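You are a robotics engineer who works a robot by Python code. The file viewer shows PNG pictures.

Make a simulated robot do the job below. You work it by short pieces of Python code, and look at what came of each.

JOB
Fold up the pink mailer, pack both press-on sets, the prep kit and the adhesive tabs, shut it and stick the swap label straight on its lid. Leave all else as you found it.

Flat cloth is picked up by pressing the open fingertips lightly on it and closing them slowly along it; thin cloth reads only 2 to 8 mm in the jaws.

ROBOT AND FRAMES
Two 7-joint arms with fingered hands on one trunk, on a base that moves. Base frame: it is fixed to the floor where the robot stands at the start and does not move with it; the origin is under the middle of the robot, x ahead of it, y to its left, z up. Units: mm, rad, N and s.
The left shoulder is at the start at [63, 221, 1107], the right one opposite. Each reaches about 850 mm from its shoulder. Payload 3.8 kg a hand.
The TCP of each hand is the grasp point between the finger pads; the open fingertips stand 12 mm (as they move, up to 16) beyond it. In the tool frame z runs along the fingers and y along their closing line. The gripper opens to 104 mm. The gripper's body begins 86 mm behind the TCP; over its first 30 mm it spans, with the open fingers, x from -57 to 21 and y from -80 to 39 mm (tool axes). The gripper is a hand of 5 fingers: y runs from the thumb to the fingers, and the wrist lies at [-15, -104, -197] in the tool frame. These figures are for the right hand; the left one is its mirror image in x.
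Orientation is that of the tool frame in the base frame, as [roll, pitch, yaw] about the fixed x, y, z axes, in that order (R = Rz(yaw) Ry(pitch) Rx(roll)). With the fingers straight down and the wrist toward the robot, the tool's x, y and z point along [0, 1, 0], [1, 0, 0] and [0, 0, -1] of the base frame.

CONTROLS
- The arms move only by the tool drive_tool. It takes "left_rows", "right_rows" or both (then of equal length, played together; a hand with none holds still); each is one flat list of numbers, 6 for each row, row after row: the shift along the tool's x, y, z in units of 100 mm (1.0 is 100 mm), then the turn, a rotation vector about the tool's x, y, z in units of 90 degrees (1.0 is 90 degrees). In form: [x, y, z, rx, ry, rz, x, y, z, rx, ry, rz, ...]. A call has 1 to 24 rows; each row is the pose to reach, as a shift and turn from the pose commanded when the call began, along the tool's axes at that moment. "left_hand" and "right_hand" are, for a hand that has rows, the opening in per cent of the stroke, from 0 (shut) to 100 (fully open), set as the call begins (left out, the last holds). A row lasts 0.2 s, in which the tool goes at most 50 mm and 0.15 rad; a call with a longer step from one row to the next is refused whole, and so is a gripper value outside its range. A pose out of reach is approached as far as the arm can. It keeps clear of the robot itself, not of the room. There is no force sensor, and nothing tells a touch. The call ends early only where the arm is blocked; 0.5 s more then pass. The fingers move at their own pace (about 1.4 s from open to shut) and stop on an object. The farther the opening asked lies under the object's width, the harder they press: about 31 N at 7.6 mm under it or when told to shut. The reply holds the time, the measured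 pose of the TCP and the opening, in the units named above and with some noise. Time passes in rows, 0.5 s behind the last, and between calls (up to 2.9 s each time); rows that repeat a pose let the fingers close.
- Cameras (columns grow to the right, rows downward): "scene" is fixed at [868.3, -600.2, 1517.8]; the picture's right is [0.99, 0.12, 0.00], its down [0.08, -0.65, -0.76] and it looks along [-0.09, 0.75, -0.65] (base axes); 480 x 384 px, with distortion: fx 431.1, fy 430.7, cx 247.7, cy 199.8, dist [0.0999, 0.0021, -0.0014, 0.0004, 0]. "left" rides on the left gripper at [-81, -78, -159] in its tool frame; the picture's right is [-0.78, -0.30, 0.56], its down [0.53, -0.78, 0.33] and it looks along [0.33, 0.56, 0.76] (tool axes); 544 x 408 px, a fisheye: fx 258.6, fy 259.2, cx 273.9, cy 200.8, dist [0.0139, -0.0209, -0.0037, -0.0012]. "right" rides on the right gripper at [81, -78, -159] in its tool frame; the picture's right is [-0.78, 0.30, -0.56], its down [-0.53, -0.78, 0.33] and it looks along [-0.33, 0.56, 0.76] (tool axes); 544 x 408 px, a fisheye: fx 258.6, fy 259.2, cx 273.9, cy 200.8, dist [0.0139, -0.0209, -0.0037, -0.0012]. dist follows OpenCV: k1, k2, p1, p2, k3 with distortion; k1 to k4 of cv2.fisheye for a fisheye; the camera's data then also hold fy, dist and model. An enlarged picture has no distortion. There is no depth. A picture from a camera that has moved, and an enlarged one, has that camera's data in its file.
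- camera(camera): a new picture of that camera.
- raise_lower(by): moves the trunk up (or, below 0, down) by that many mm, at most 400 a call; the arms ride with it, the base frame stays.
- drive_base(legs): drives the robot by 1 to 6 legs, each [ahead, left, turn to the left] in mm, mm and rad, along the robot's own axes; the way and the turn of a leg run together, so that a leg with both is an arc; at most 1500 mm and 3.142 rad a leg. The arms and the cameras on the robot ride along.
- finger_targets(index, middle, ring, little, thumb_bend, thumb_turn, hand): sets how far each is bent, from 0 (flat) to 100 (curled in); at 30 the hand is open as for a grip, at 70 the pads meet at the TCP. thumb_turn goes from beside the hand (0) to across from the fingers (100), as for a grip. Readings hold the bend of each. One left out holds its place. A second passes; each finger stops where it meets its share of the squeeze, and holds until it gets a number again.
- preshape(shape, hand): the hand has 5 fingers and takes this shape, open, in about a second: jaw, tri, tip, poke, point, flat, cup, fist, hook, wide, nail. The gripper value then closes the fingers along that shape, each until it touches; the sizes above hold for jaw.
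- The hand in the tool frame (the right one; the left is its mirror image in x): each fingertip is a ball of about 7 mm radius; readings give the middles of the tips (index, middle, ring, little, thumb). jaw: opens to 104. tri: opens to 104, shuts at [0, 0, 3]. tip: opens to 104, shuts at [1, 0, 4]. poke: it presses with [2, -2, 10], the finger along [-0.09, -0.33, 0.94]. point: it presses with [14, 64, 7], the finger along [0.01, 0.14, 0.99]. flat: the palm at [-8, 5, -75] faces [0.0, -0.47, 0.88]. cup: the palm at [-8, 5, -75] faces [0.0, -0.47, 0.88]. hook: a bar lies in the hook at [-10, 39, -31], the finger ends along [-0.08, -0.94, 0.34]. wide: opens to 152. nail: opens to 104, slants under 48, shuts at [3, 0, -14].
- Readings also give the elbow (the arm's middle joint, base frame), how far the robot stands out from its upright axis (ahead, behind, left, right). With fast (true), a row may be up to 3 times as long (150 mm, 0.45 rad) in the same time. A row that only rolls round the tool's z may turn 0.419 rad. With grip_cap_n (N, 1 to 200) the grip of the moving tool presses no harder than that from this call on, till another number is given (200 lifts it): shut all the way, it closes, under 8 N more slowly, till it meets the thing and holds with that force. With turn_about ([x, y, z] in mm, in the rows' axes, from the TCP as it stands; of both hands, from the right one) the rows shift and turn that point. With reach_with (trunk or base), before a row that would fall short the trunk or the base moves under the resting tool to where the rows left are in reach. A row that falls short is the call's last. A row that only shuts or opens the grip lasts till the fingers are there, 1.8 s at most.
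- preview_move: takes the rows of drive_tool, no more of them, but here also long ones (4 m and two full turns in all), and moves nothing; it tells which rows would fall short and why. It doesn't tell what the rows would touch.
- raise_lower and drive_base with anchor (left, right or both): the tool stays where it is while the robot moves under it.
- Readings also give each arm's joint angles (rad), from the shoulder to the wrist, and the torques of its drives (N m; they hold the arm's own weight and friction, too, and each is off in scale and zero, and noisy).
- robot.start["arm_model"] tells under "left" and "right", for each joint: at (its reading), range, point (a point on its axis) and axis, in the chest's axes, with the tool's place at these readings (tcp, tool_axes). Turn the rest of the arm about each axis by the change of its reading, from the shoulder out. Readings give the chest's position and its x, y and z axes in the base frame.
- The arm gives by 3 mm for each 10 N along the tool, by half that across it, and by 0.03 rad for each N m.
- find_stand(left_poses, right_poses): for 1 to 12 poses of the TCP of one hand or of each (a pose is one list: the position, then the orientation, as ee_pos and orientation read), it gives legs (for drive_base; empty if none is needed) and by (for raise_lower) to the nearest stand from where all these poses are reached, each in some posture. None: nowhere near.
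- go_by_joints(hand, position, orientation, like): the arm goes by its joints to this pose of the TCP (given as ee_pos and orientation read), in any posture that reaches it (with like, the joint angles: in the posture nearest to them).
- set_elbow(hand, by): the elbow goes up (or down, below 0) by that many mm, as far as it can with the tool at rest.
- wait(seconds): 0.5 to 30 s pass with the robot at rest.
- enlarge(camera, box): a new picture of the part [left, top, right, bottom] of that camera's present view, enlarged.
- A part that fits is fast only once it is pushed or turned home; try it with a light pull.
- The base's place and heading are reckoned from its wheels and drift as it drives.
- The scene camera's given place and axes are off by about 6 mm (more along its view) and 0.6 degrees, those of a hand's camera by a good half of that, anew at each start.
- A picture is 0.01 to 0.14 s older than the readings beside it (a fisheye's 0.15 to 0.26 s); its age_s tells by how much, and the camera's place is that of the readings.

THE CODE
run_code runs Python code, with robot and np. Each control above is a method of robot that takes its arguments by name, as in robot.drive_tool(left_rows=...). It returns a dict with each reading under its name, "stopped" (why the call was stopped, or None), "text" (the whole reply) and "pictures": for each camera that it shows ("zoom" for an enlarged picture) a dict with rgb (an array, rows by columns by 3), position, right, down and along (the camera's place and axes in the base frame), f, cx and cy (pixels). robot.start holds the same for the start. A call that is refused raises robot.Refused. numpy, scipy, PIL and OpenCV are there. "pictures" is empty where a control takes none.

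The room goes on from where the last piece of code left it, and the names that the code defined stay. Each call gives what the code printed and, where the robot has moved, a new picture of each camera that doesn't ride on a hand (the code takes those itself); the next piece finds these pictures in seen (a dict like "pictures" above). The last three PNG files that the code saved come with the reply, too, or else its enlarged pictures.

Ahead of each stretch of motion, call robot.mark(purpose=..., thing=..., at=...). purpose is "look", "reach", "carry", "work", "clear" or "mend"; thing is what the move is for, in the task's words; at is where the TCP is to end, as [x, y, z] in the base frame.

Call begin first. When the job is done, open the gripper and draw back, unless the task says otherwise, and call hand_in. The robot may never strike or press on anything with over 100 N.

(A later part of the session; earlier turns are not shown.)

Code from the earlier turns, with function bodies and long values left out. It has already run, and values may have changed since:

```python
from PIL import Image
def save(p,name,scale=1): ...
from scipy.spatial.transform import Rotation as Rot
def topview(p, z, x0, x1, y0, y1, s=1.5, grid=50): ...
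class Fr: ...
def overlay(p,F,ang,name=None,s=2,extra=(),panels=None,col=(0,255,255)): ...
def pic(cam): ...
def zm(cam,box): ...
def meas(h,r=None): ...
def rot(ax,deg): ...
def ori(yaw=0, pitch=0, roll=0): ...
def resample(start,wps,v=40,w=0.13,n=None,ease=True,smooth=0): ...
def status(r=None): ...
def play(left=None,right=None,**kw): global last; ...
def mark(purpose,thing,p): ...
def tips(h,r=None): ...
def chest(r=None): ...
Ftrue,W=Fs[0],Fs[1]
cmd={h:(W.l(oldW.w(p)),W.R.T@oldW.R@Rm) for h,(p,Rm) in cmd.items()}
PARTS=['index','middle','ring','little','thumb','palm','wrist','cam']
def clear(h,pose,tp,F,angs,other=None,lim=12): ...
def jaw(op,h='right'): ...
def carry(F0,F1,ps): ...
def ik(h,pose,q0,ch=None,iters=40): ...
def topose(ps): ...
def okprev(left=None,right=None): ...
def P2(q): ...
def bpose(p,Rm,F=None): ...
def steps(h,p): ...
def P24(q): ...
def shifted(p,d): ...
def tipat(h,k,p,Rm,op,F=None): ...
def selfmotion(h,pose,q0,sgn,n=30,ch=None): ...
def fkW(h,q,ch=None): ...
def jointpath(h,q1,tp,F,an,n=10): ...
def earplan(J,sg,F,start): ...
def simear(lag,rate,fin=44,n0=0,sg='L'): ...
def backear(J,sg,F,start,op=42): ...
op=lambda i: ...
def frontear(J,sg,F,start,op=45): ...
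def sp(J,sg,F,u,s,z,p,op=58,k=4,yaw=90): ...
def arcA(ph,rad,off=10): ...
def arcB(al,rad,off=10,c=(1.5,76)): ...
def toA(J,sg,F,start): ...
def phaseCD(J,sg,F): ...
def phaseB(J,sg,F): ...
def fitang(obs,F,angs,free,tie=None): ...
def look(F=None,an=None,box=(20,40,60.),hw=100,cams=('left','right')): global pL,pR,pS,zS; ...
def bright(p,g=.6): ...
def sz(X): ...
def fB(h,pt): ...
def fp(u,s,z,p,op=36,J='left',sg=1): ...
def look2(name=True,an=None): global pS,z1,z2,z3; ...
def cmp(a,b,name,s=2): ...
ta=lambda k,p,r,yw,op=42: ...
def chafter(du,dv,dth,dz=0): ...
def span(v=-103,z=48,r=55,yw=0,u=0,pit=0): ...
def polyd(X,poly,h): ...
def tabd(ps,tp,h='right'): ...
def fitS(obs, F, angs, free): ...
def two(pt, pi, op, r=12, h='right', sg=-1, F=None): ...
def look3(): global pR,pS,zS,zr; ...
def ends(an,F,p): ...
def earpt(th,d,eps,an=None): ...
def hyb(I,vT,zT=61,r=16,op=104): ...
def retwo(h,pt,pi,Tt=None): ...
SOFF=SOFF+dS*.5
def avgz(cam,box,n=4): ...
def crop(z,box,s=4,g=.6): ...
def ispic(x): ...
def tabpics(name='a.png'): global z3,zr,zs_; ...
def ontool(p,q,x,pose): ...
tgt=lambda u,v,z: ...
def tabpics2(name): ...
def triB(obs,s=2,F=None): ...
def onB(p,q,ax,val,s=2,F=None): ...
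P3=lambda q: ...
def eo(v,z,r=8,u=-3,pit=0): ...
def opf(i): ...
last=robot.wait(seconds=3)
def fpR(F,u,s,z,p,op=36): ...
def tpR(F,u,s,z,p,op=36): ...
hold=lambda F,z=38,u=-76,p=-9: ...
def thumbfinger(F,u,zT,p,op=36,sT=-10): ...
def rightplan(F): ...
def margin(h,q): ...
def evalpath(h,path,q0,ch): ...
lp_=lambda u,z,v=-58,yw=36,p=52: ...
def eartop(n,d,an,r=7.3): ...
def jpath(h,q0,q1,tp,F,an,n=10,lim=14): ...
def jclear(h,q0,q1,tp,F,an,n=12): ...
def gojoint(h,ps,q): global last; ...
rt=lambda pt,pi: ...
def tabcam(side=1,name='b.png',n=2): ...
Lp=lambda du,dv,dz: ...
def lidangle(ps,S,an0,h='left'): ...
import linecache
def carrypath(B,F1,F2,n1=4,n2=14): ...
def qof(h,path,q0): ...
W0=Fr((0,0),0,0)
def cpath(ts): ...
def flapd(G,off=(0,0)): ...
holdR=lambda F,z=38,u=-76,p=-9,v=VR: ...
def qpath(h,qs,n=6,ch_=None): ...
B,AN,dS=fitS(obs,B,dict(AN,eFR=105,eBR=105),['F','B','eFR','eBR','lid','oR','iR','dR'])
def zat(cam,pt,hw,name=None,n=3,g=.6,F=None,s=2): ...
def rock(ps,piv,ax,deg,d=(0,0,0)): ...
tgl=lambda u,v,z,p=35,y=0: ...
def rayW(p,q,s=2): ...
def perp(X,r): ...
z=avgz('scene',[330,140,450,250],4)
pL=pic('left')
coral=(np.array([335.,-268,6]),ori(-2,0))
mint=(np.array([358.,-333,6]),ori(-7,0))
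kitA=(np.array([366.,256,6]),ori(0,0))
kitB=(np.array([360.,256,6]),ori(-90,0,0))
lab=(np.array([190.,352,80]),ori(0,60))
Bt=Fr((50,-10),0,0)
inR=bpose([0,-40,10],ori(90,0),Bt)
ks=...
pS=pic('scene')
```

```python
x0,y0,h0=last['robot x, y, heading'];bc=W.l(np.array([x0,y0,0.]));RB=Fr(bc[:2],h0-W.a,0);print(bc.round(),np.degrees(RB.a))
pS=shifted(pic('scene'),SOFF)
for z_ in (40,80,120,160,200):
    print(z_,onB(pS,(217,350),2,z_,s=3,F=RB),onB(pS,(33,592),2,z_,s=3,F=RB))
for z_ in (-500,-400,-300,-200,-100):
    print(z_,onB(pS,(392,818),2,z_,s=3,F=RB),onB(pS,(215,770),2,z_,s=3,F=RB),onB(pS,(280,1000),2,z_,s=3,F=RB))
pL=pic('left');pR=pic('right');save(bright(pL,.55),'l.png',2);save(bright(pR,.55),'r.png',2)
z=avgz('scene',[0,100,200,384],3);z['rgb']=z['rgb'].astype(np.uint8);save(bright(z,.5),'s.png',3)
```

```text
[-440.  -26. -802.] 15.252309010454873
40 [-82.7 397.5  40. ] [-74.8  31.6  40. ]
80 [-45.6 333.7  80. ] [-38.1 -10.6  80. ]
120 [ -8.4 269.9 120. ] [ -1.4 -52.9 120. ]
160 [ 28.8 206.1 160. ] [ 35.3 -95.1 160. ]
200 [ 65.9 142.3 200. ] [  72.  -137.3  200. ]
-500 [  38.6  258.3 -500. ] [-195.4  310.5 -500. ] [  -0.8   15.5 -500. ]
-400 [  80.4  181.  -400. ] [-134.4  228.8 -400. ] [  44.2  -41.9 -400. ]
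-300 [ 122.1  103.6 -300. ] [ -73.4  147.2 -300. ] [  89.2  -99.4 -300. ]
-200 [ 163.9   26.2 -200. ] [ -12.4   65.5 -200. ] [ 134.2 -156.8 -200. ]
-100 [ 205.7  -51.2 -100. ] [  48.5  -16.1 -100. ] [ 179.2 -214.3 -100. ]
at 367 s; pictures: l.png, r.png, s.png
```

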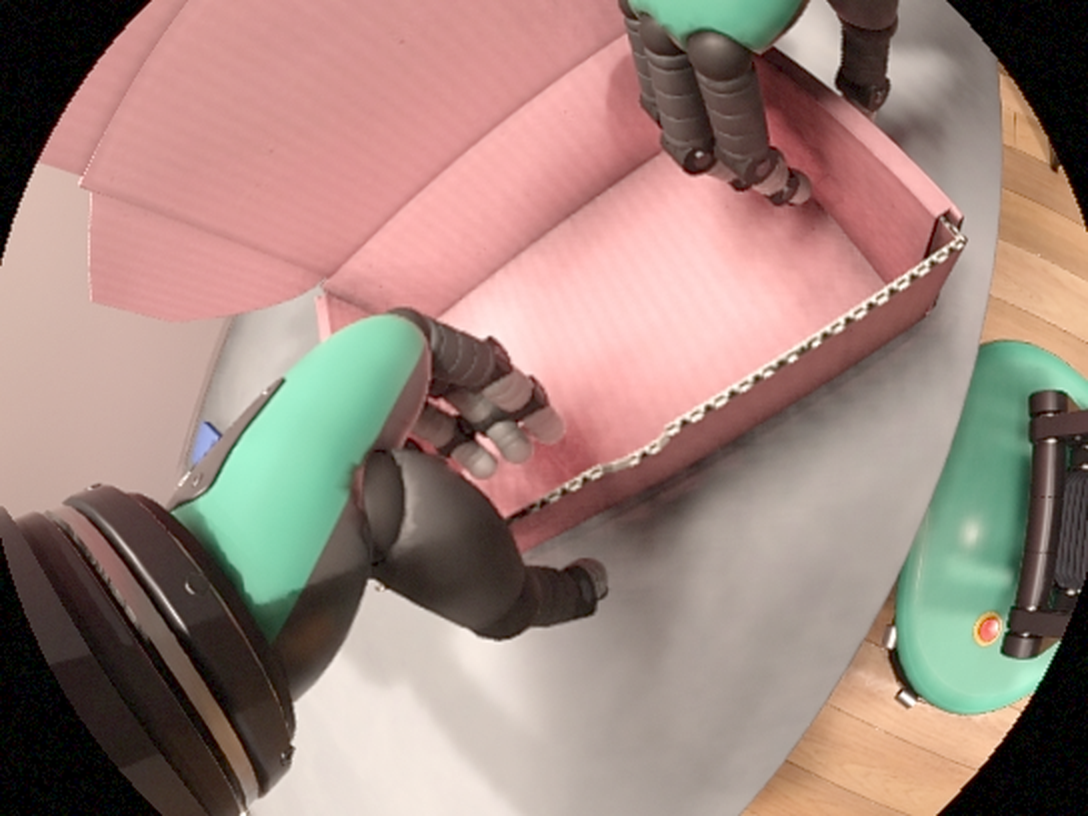

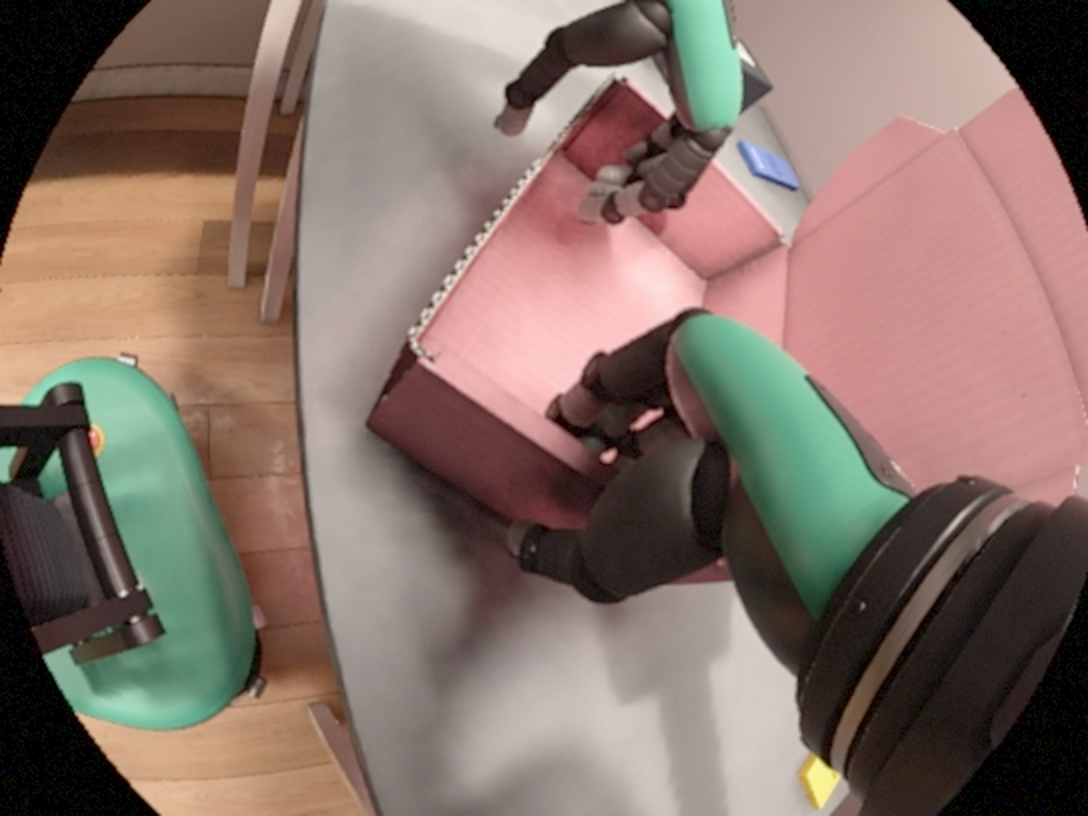

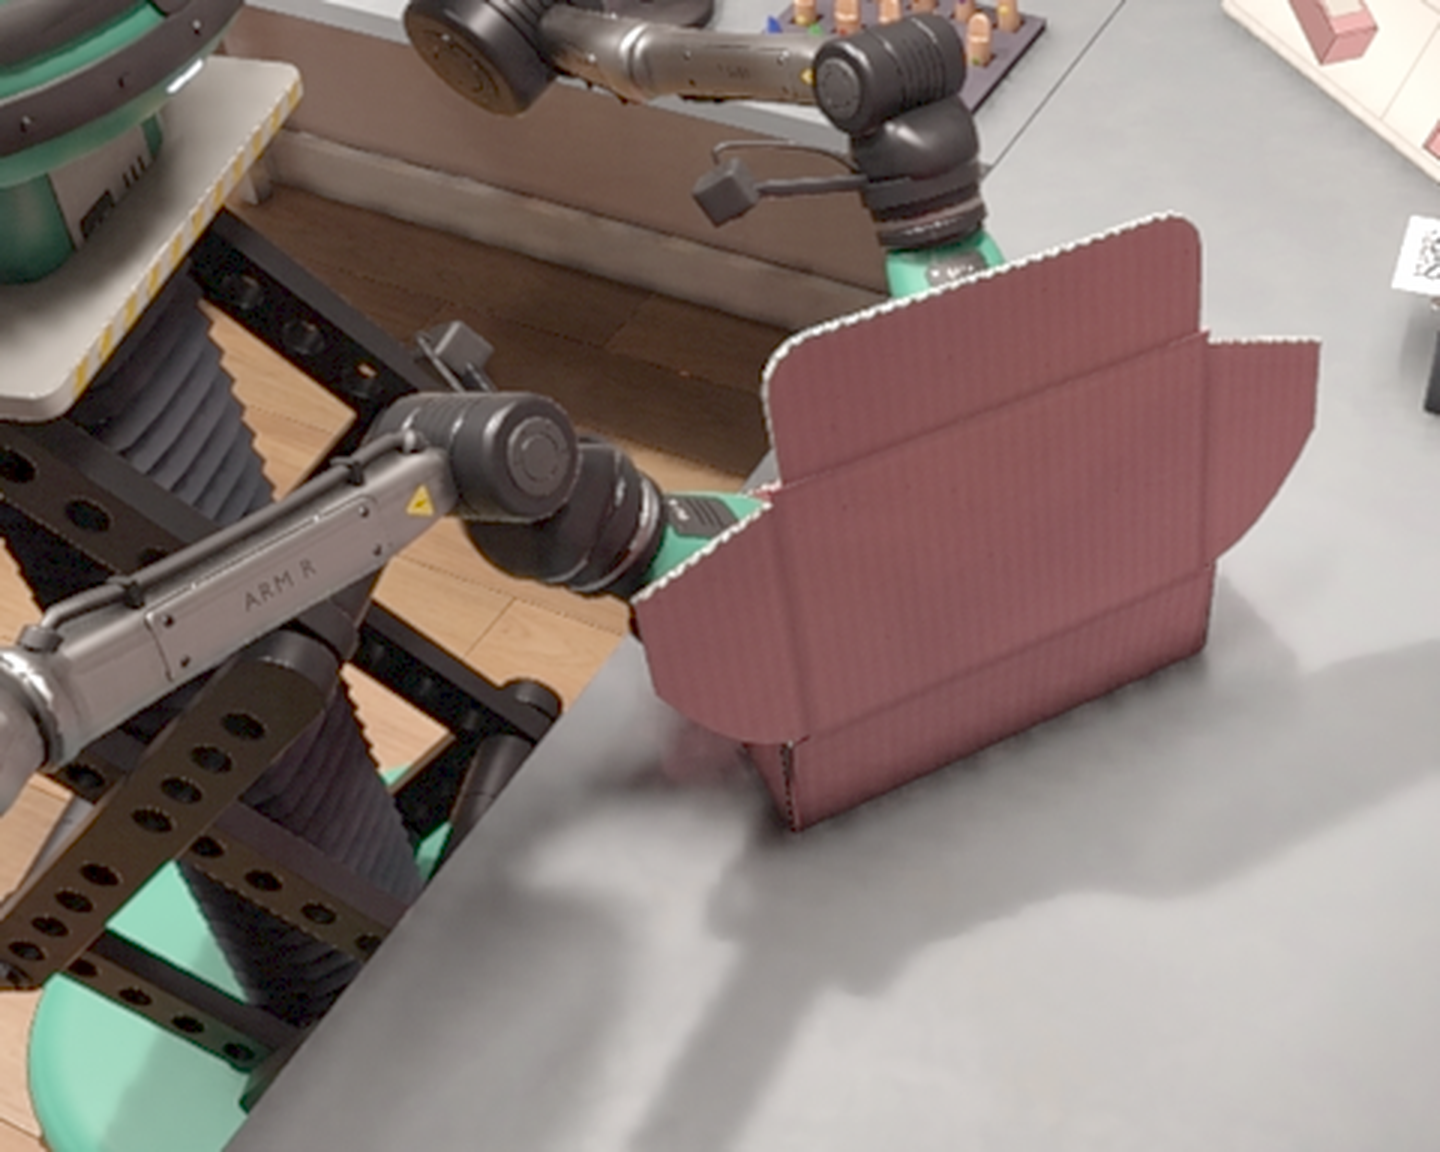

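```python
print(triB([(pL,(1045,400)),(pR,(145,628))],F=RB),triB([(pL,(1020,645)),(pR,(65,395))],F=RB))
z=shifted(z,SOFF)
for z_ in (-150,-100,-50,0,50): print(z_,onB(z,(290,660),2,z_,s=3,F=RB),onB(z,(530,700),2,z_-200,s=3,F=RB))
print({k:v for k,v in robot.start.items() if k in('stands out','chest position','chest axes','trunk travel left (down, up)')})
zz=zm('right',[0,100,140,380]);save(bright(zz,.55),'a.png',2)
zz=zm('left',[430,130,544,380]);save(bright(zz,.55),'b.png',2)
```

```text
(array([ 125.3, -115.3, -292.9]), array([2.3, 2.3])) (array([ 117.2,  113.9, -304.4]), array([1.7, 1.7]))
-150 [  22.1    5.7 -150. ] [  99.8  145.8 -350. ]
-100 [  52.3  -34.  -100. ] [ 120.7  106.9 -300. ]
-50 [ 82.6 -73.8 -50. ] [ 141.7   68.1 -250. ]
0 [ 112.9 -113.5    0. ] [ 162.7   29.2 -200. ]
50 [ 143.1 -153.2   50. ] [ 183.6   -9.6 -150. ]
{'trunk travel left (down, up)': [-189.0, 267.0], 'stands out': [603.0, 316.0, 368.0, 334.0], 'chest position': [24.2, 0.0, 1114.7], 'chest axes': [[0.9824, 0.0, -0.1866], [0.0, 1.0, 0.0], [0.1866, 0.0, 0.9824]]}
at 367 s; pictures: a.png, b.png
```

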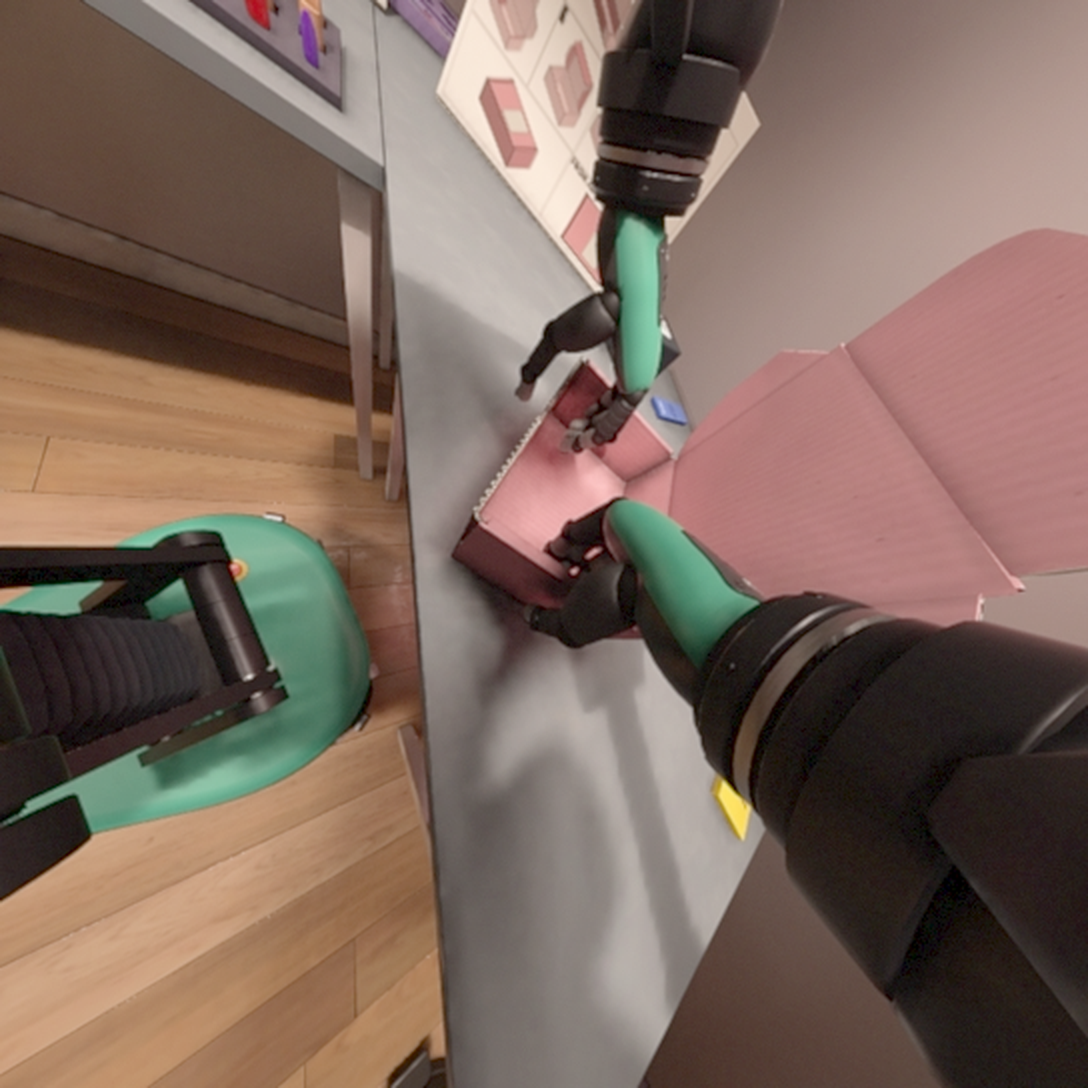

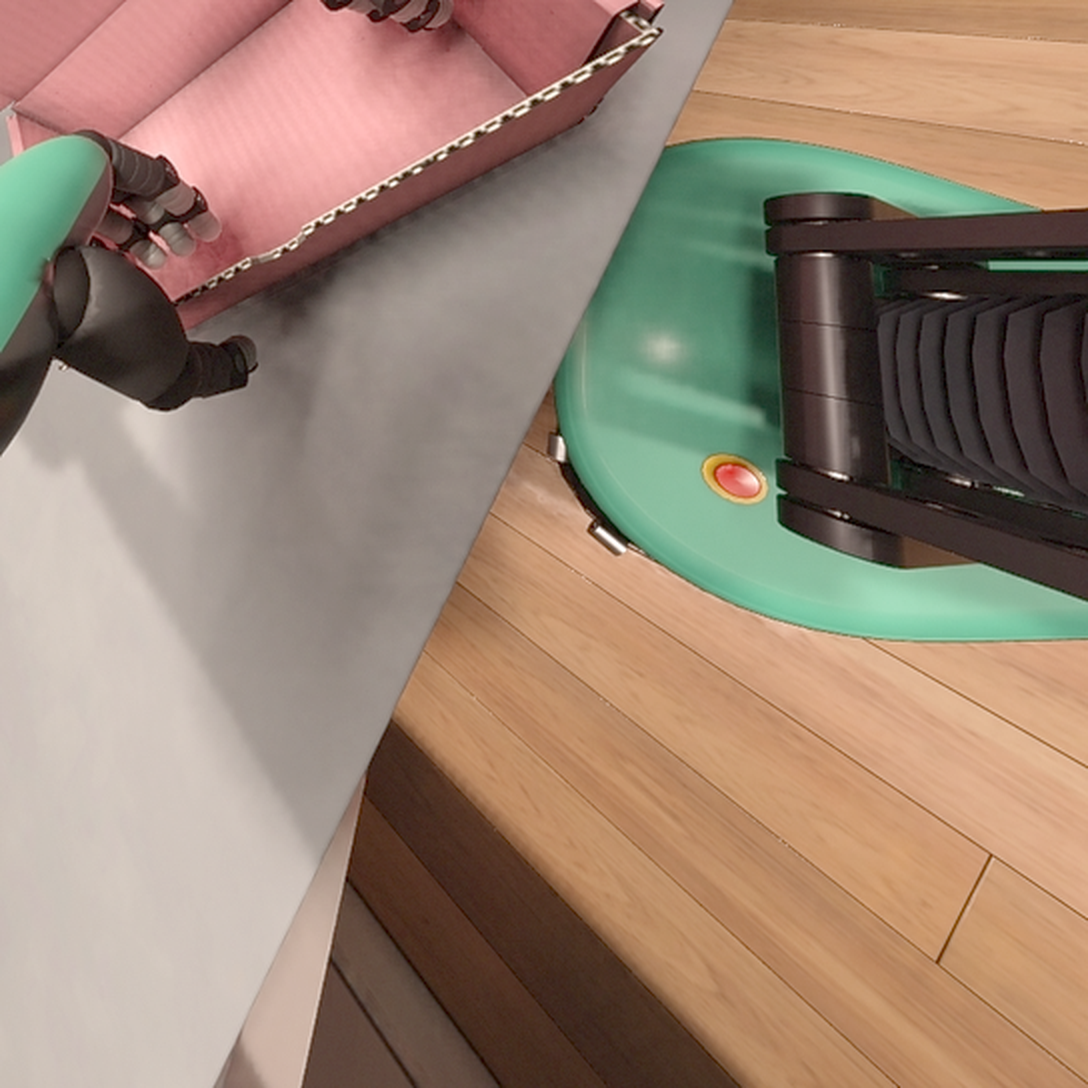

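```python
pR=pic('right');zz=zm('right',[0,100,140,380])
im=topview(zz,-802,-500,200,-600,700,s=.8,grid=100);im2=topview(zz,-660,-500,200,-600,700,s=.8,grid=100)
Image.fromarray(bright({'rgb':np.vstack([im,im2])},.6)['rgb']).save('t.png')
def stand(u,v,hd,dz):
    t=-dz/125;bow=3.15+7.6*t;Rm=rot('z',hd)@rot('y',bow);return np.array([u,v,0])+rot('z',hd)@np.array([-13+37*t,0,441.6-129*t]),Rm
print(stand(bc[0],bc[1],15.25,0),chest())
def leanL(p,yaw,lean): return (np.array(p,float),rot('y',-lean)@ori(yaw,0))
for st in ((-360,35,0,-130),(-360,35,0,-170),(-365,50,0,-170),(-360,35,5,-170)):
    c=stand(*st);o=[]
    for h,nm,ps,sd in (('right','coral',coral,[1,.2,0,1,0,-1.4,0]),('right','mint',mint,[1,.2,0,1,0,-1.4,0]),('left','kitA',kitA,[1,.2,0,1,0,-1.4,0]),('left','kitB20',leanL([355,256,8],-88,20),[1,.3,-.5,1,-1.5,1.4,1.5]),('left','kitB20n',leanL([355,256,8],-88,20),[1,.3,-.5,1,1,-1.4,-.8]),
        ('right','in',bpose([-5,-40,10],ori(90,0),Fr((125,10),0,0)),[.8,.8,-.8,1.8,.6,-1,0]),('left','in',bpose([0,62,10],ori(-90,0),Fr((125,10),0,0)),[.8,.8,-.8,1.8,-2.4,1,2.5])):
        q,e,ea,pts=ik(h,ps,sd,c,120);o.append('%s e%.0f m%.2f q4 %.2f q5 %.1f q6 %.2f'%(nm,e+3*ea,margin(h,q),q[3],q[4],q[5]))
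    print(st,'\n  '+'\n  '.join(o))
```

```text
(array([-452.7955663 ,  -29.33218567,  441.6       ]), array([[ 0.96332962, -0.26303121,  0.05301524],
       [ 0.2626338 ,  0.96478732,  0.01445361],
       [-0.05495018,  0.        ,  0.9984891 ]])) (array([-453.3568219 ,  -28.72321198,  441.61198332]), array([[ 9.62662095e-01, -2.65477718e-01,  5.29459463e-02],
       [ 2.65075205e-01,  9.64116995e-01,  1.46135356e-02],
       [-5.49256547e-02, -3.32392065e-05,  9.98490446e-01]]))
(-360, 35, 0, -130) 
  coral e0 m0.60 q4 1.22 q5 0.2 q6 -1.31
  mint e0 m0.66 q4 0.97 q5 0.2 q6 -1.21
  kitA e0 m0.51 q4 1.06 q5 0.1 q6 -1.24
  kitB20 e0 m0.54 q4 0.57 q5 -1.7 q6 1.28
  kitB20n e0 m0.54 q4 0.57 q5 1.2 q6 -1.34
  in e0 m0.72 q4 1.75 q5 1.5 q6 -1.29
  in e0 m0.59 q4 1.71 q5 -1.7 q6 1.35
(-360, 35, 0, -170) 
  coral e0 m0.57 q4 1.33 q5 0.2 q6 -1.44
  mint e0 m0.66 q4 1.10 q5 0.2 q6 -1.35
  kitA e0 m0.52 q4 1.18 q5 0.1 q6 -1.37
  kitB20 e0 m0.67 q4 0.80 q5 -1.7 q6 1.34
  kitB20n e0 m0.60 q4 0.80 q5 1.3 q6 -1.41
  in e0 m0.67 q4 1.83 q5 1.5 q6 -1.34
  in e0 m0.51 q4 1.79 q5 -1.7 q6 1.40
(-365, 50, 0, -170) 
  coral e0 m0.59 q4 1.28 q5 0.2 q6 -1.42
  mint e0 m0.68 q4 1.04 q5 0.2 q6 -1.32
  kitA e0 m0.50 q4 1.15 q5 0.1 q6 -1.36
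  kitB20 e0 m0.68 q4 0.77 q5 -1.7 q6 1.32
  kitB20n e0 m0.61 q4 0.77 q5 1.3 q6 -1.40
  in e0 m0.66 q4 1.82 q5 1.6 q6 -1.35
  in e0 m0.50 q4 1.76 q5 -1.7 q6 1.41
(-360, 35, 5, -170) 
  coral e0 m0.53 q4 1.43 q5 0.2 q6 -1.48
  mint e0 m0.61 q4 1.21 q5 0.2 q6 -1.39
  kitA e0 m0.46 q4 1.04 q5 0.2 q6 -1.31
  kitB20 e0 m0.52 q4 0.55 q5 -1.7 q6 1.33
  kitB20n e0 m0.51 q4 0.55 q5 1.2 q6 -1.38
  in e0 m0.59 q4 1.92 q5 1.6 q6 -1.31
  in e0 m0.54 q4 1.70 q5 -1.7 q6 1.41
at 367 s; pictures: t.png
```

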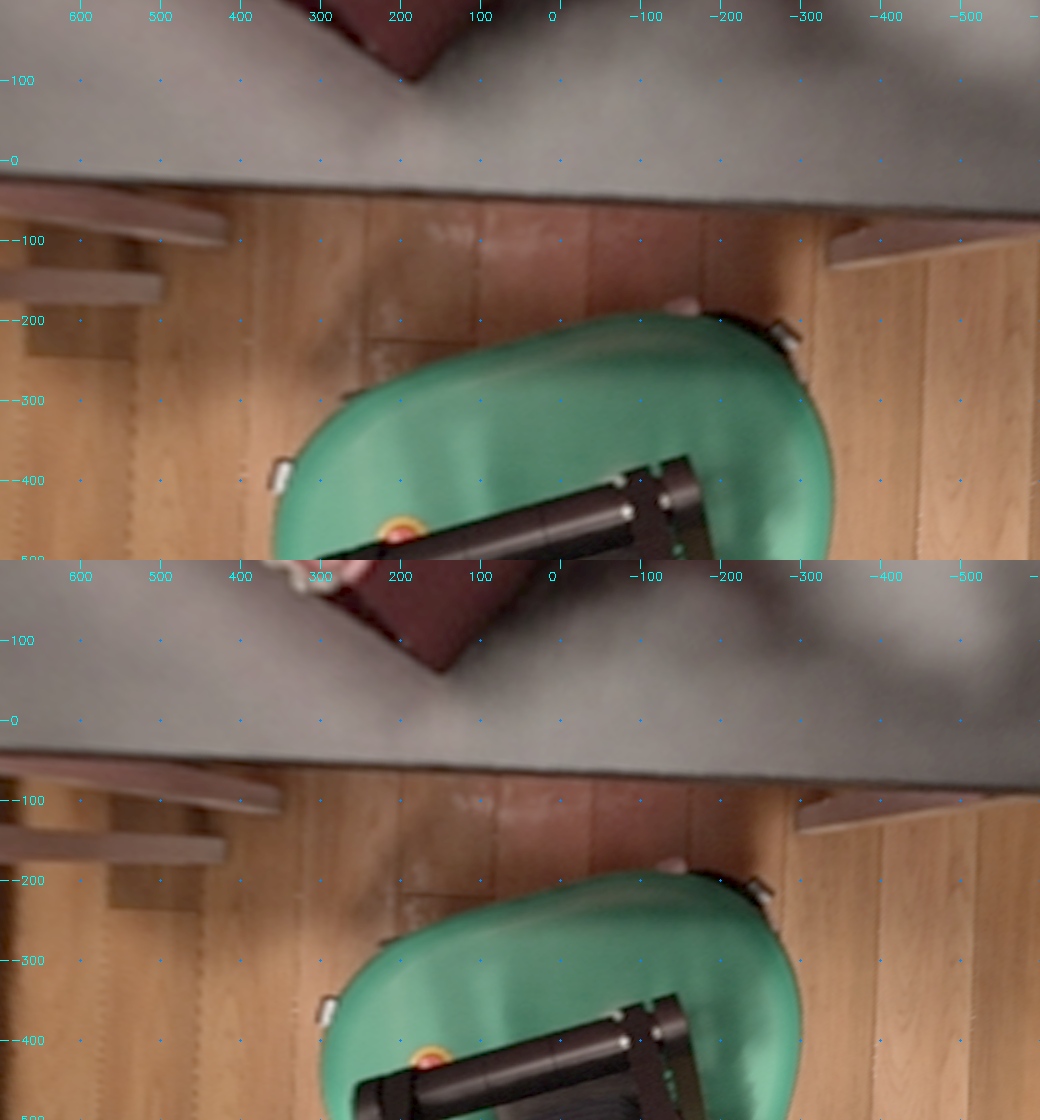

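```python
AN.update(oR=90,sR=90,iR=90,eFR=90,eBR=90)
obs=[(pL,'F',[[-147.5,-115.7]],P2((963,240))),(pL,'oR',[[-75.5,-192.4]],P2((963,218))),(pL,'lid',[[292.3,108]],P2((79,184))),(pL,'dL',[[262.9,171.1]],P2((91,301))),(pL,'base',[[-75.5,-118.5,-1]],P2((934,311))),
(pR,'base',[[-75.5,-118.5,-1]],P2((368,426))),(pR,'F',[[-147.5,-115.7]],P2((413,335))),(pR,'F',[[-147.5,115.7]],P2((618,76))),(pR,'lid',[[292.3,108]],P2((958,130))),(pR,'dL',[[262.9,171.1]],P2((897,117))),(pR,'B',[[148.3,115.5]],P2((784,243))),(pR,'base',[[73.6,111,0]],P2((707,279)))]
B,AN,dS=fitS(obs,B,AN,['F','B','lid'])
print(B.l(tips('right')).round(1),B.l(meas('right')[0]).round(1),B.l(cmd['right'][0]).round(1),np.degrees(Rot.from_matrix(B.R.T@cmd['right'][1]@ori(90,0).T).as_rotvec()).round(1))
BT=Fr((120,15),0,0)
g0=bpose([B.l(cmd['right'][0])[0],-115.8,35],ori(90,-2))
# the right end leads along the box's own u axis, then the whole box follows
def dpath(n):
    o=[]
    for t in np.arange(1,n+1)/n:
        s=t*t*(3-2*t)*.5+t*.5;r=1-(1-s)**1.35
        o.append(Fr(B.o[:2]+(BT.o[:2]-B.o[:2])*s,B.a+(BT.a-B.a)*r,0))
    return o
Gs=dpath(12);cp_=[carry(B,G,g0) for G in Gs]
LW=(np.array([25.,295,135]),ori(-72,0))
pl=resample(cmd['left'],[hold(B,66,-79,-7),hold(B,98,-80,-2),bpose([-85,95,122],ori(-10,0)),LW],v=36,w=.12,smooth=1)
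print(len(pl),[clear('left',ps,jaw(48,'left'),B,AN,None,10) for ps in pl],[clear('left',LW,jaw(48,'left'),G,AN,('right',ps,jaw(8)),30) for G,ps in zip(Gs,cp_)])
print(okprev(left=pl),okprev(right=[g0]+cp_),steps('right',[g0]+cp_))
```

```text
pose [ 9.3 33.3] -38.8 dS [ 0.  0. -0.] {'F': 86.1, 'B': 86.4, 'lid': 7.9} res [1.4 0.5 3.9 3.5 3.5 2.7 4.  3.4 1.2 6.5 5.1 4.1]
[[ -11.6  -96.5   33.1]
 [   4.8  -96.8   32.1]
 [  21.6  -96.4   36.6]
 [  36.4  -92.2   48. ]
 [  -5.  -135.9   35.2]] [  -5.4 -115.5   37.5] [  -7.6 -117.1   36.8] [-3.  -0.   1.3]
8 ['', '', '', '', '', '', '', ''] ['', '', '', '', '', '', '', '', '', '', '', '']
True True (np.float64(20.4), np.float64(0.079))
at 367 s; pictures: scene
```

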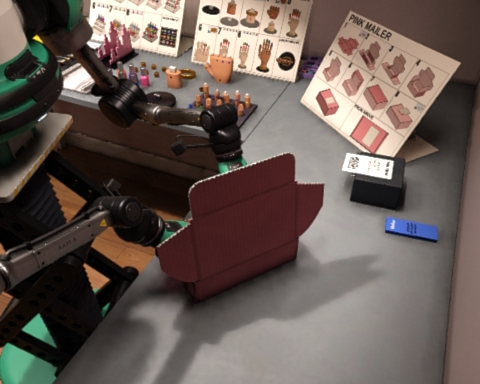

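```python
B,AN,dS=fitS([o for o in obs if o[0] is pR],B,AN,['F','B','lid'])
print(B.l(meas('right')[0]).round(1))
g0=bpose([B.l(cmd['right'][0])[0],-117,35.5],ori(90,-2))
Gs=dpath(12);cp_=[carry(B,G,g0) for G in Gs]
mark('reach','pink mailer: right wall',g0[0])
play(left=pl,right=resample(cmd['right'],[g0],n=2,ease=False),right_hand=0,left_hand=72/1.52,grip_cap_n=9)
print(last['right_opening'],B.l(tips('right'))[[0,1,4]].round(1),fB('right',meas('right')[0]))
if 5<last['right_opening']<13 and okprev(right=cp_):
    mark('carry','pink mailer: set it square on the table',cp_[-1][0])
    play(right=cp_);B=Fr(BT.o[:2],0,0);status()
    look(box=(20,0,90.),hw=110)
```

```text
pose [ 9.7 35.3] -38.8 dS [-0.  0.  0.] {'F': 87.0, 'B': 85.4, 'lid': 9.7} res [2.4 2.9 3.7 2.2 5.7 5.7 2.4]
[  -4.4 -117.3   37.5]
0.0 [[ -12.1 -108.7   30. ]
 [   4.8 -108.4   32.1]
 [  -5.8 -129.    31.8]] [ 1.3  2.8 -3.3]
at 370 s; pictures: scene
```

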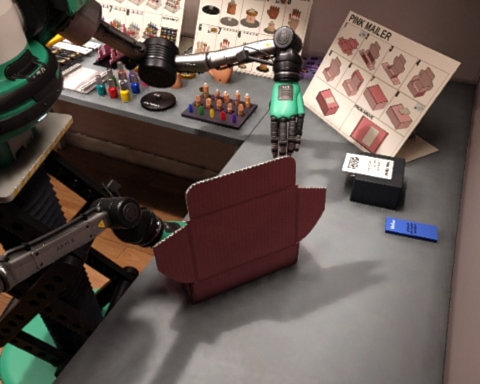

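```python
look(box=(20,0,90.),hw=120);status()
```

```text
left pos [ 22.6 292.3 136.9] err [-2.4 -2.7  1.9] roterr [-0.6 -1.1 -0.2] open 71.9 q [ 0.76  0.42 -0.31  1.31 -1.95  1.69  1.93]
right pos [-67.2 -50.9  35.7] err [1.7 0.8 0.2] roterr [0.1 0.2 0.2] open 0.0 q [ 0.8   1.13 -1.4   2.23  0.53 -0.83  0.72]
t 369.8 stopped None
at 370 s; pictures: s.png, l.png, r.png
```

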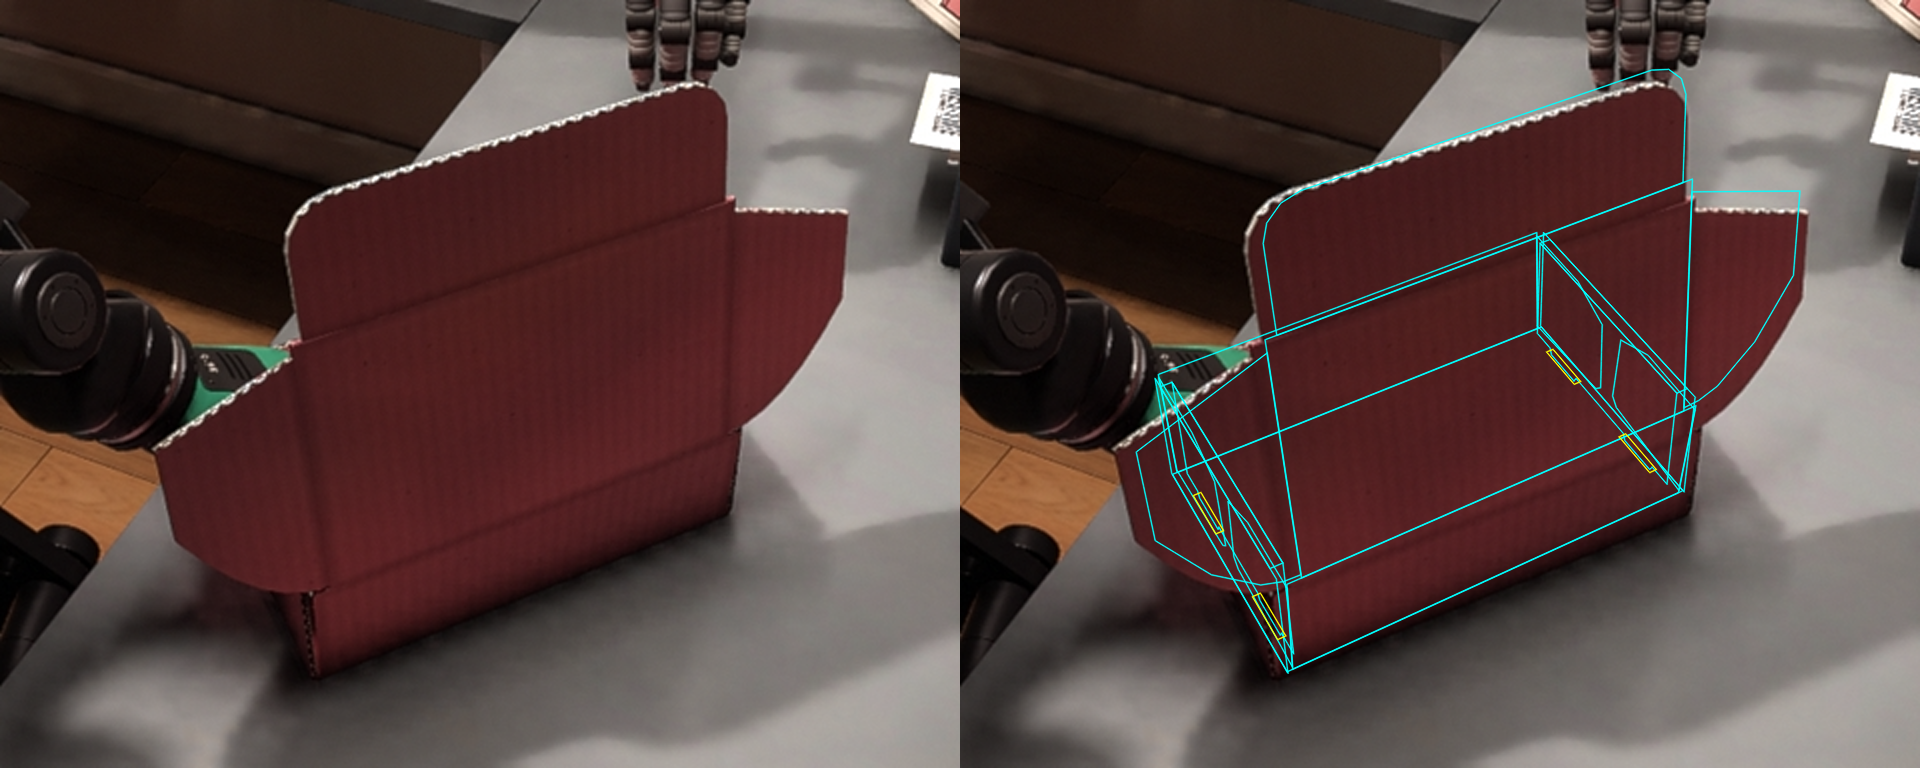

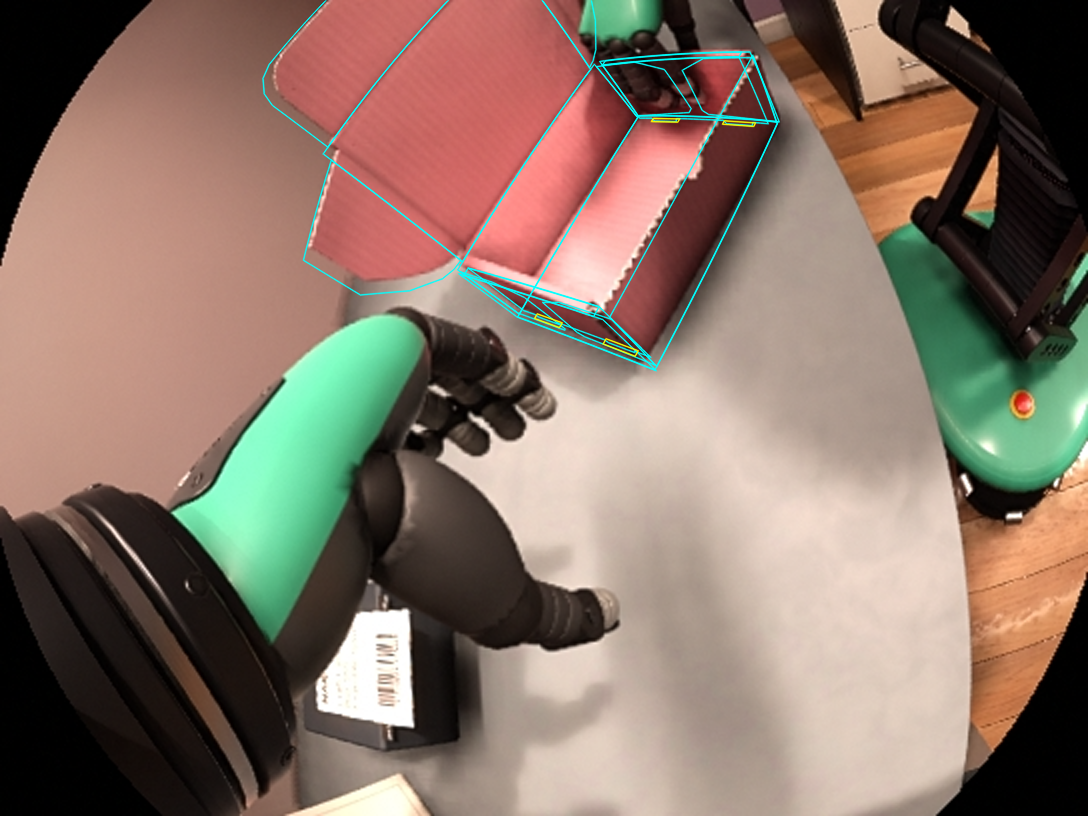

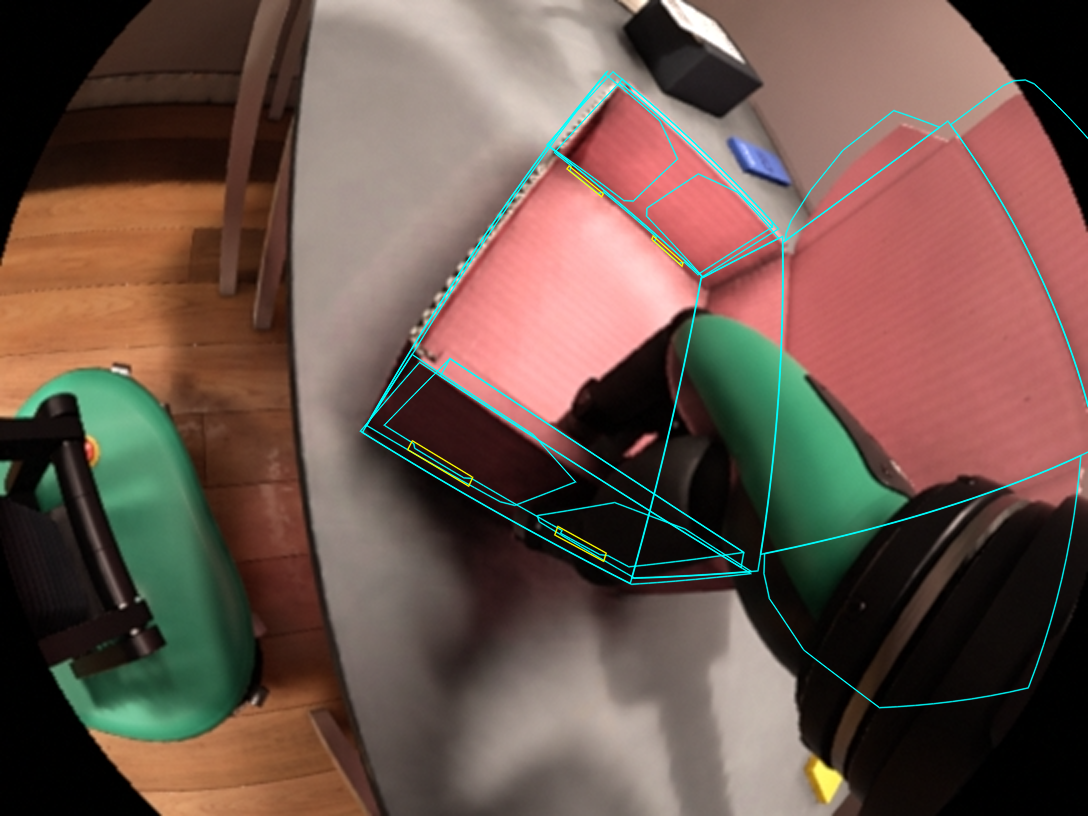

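```python
BT=Fr((120,17),np.radians(2.5),0)
Gs=dpath(12);cp_=[carry(B,G,g0) for G in Gs]
if okprev(right=cp_):
    mark('carry','pink mailer: set it square on the table',cp_[-1][0])
    play(right=cp_);B=Fr((122,14),0,0);status()
    look(box=(20,0,90.),hw=110)
```

```text
left pos [ 22.4 292.3 136.9] err [-2.6 -2.7  1.9] roterr [-0.6 -1.1 -0.2] open 71.9 q [ 0.76  0.42 -0.31  1.31 -1.95  1.7   1.93]
right pos [117.  -99.7  35.2] err [-1.5  0.5 -0.3] roterr [0.1 0.4 0.1] open 0.3 q [ 1.09  0.85 -1.34  1.26  1.88 -0.99 -1.18]
t 372.6 stopped None
at 373 s; pictures: scene, s.png, l.png, r.png
```

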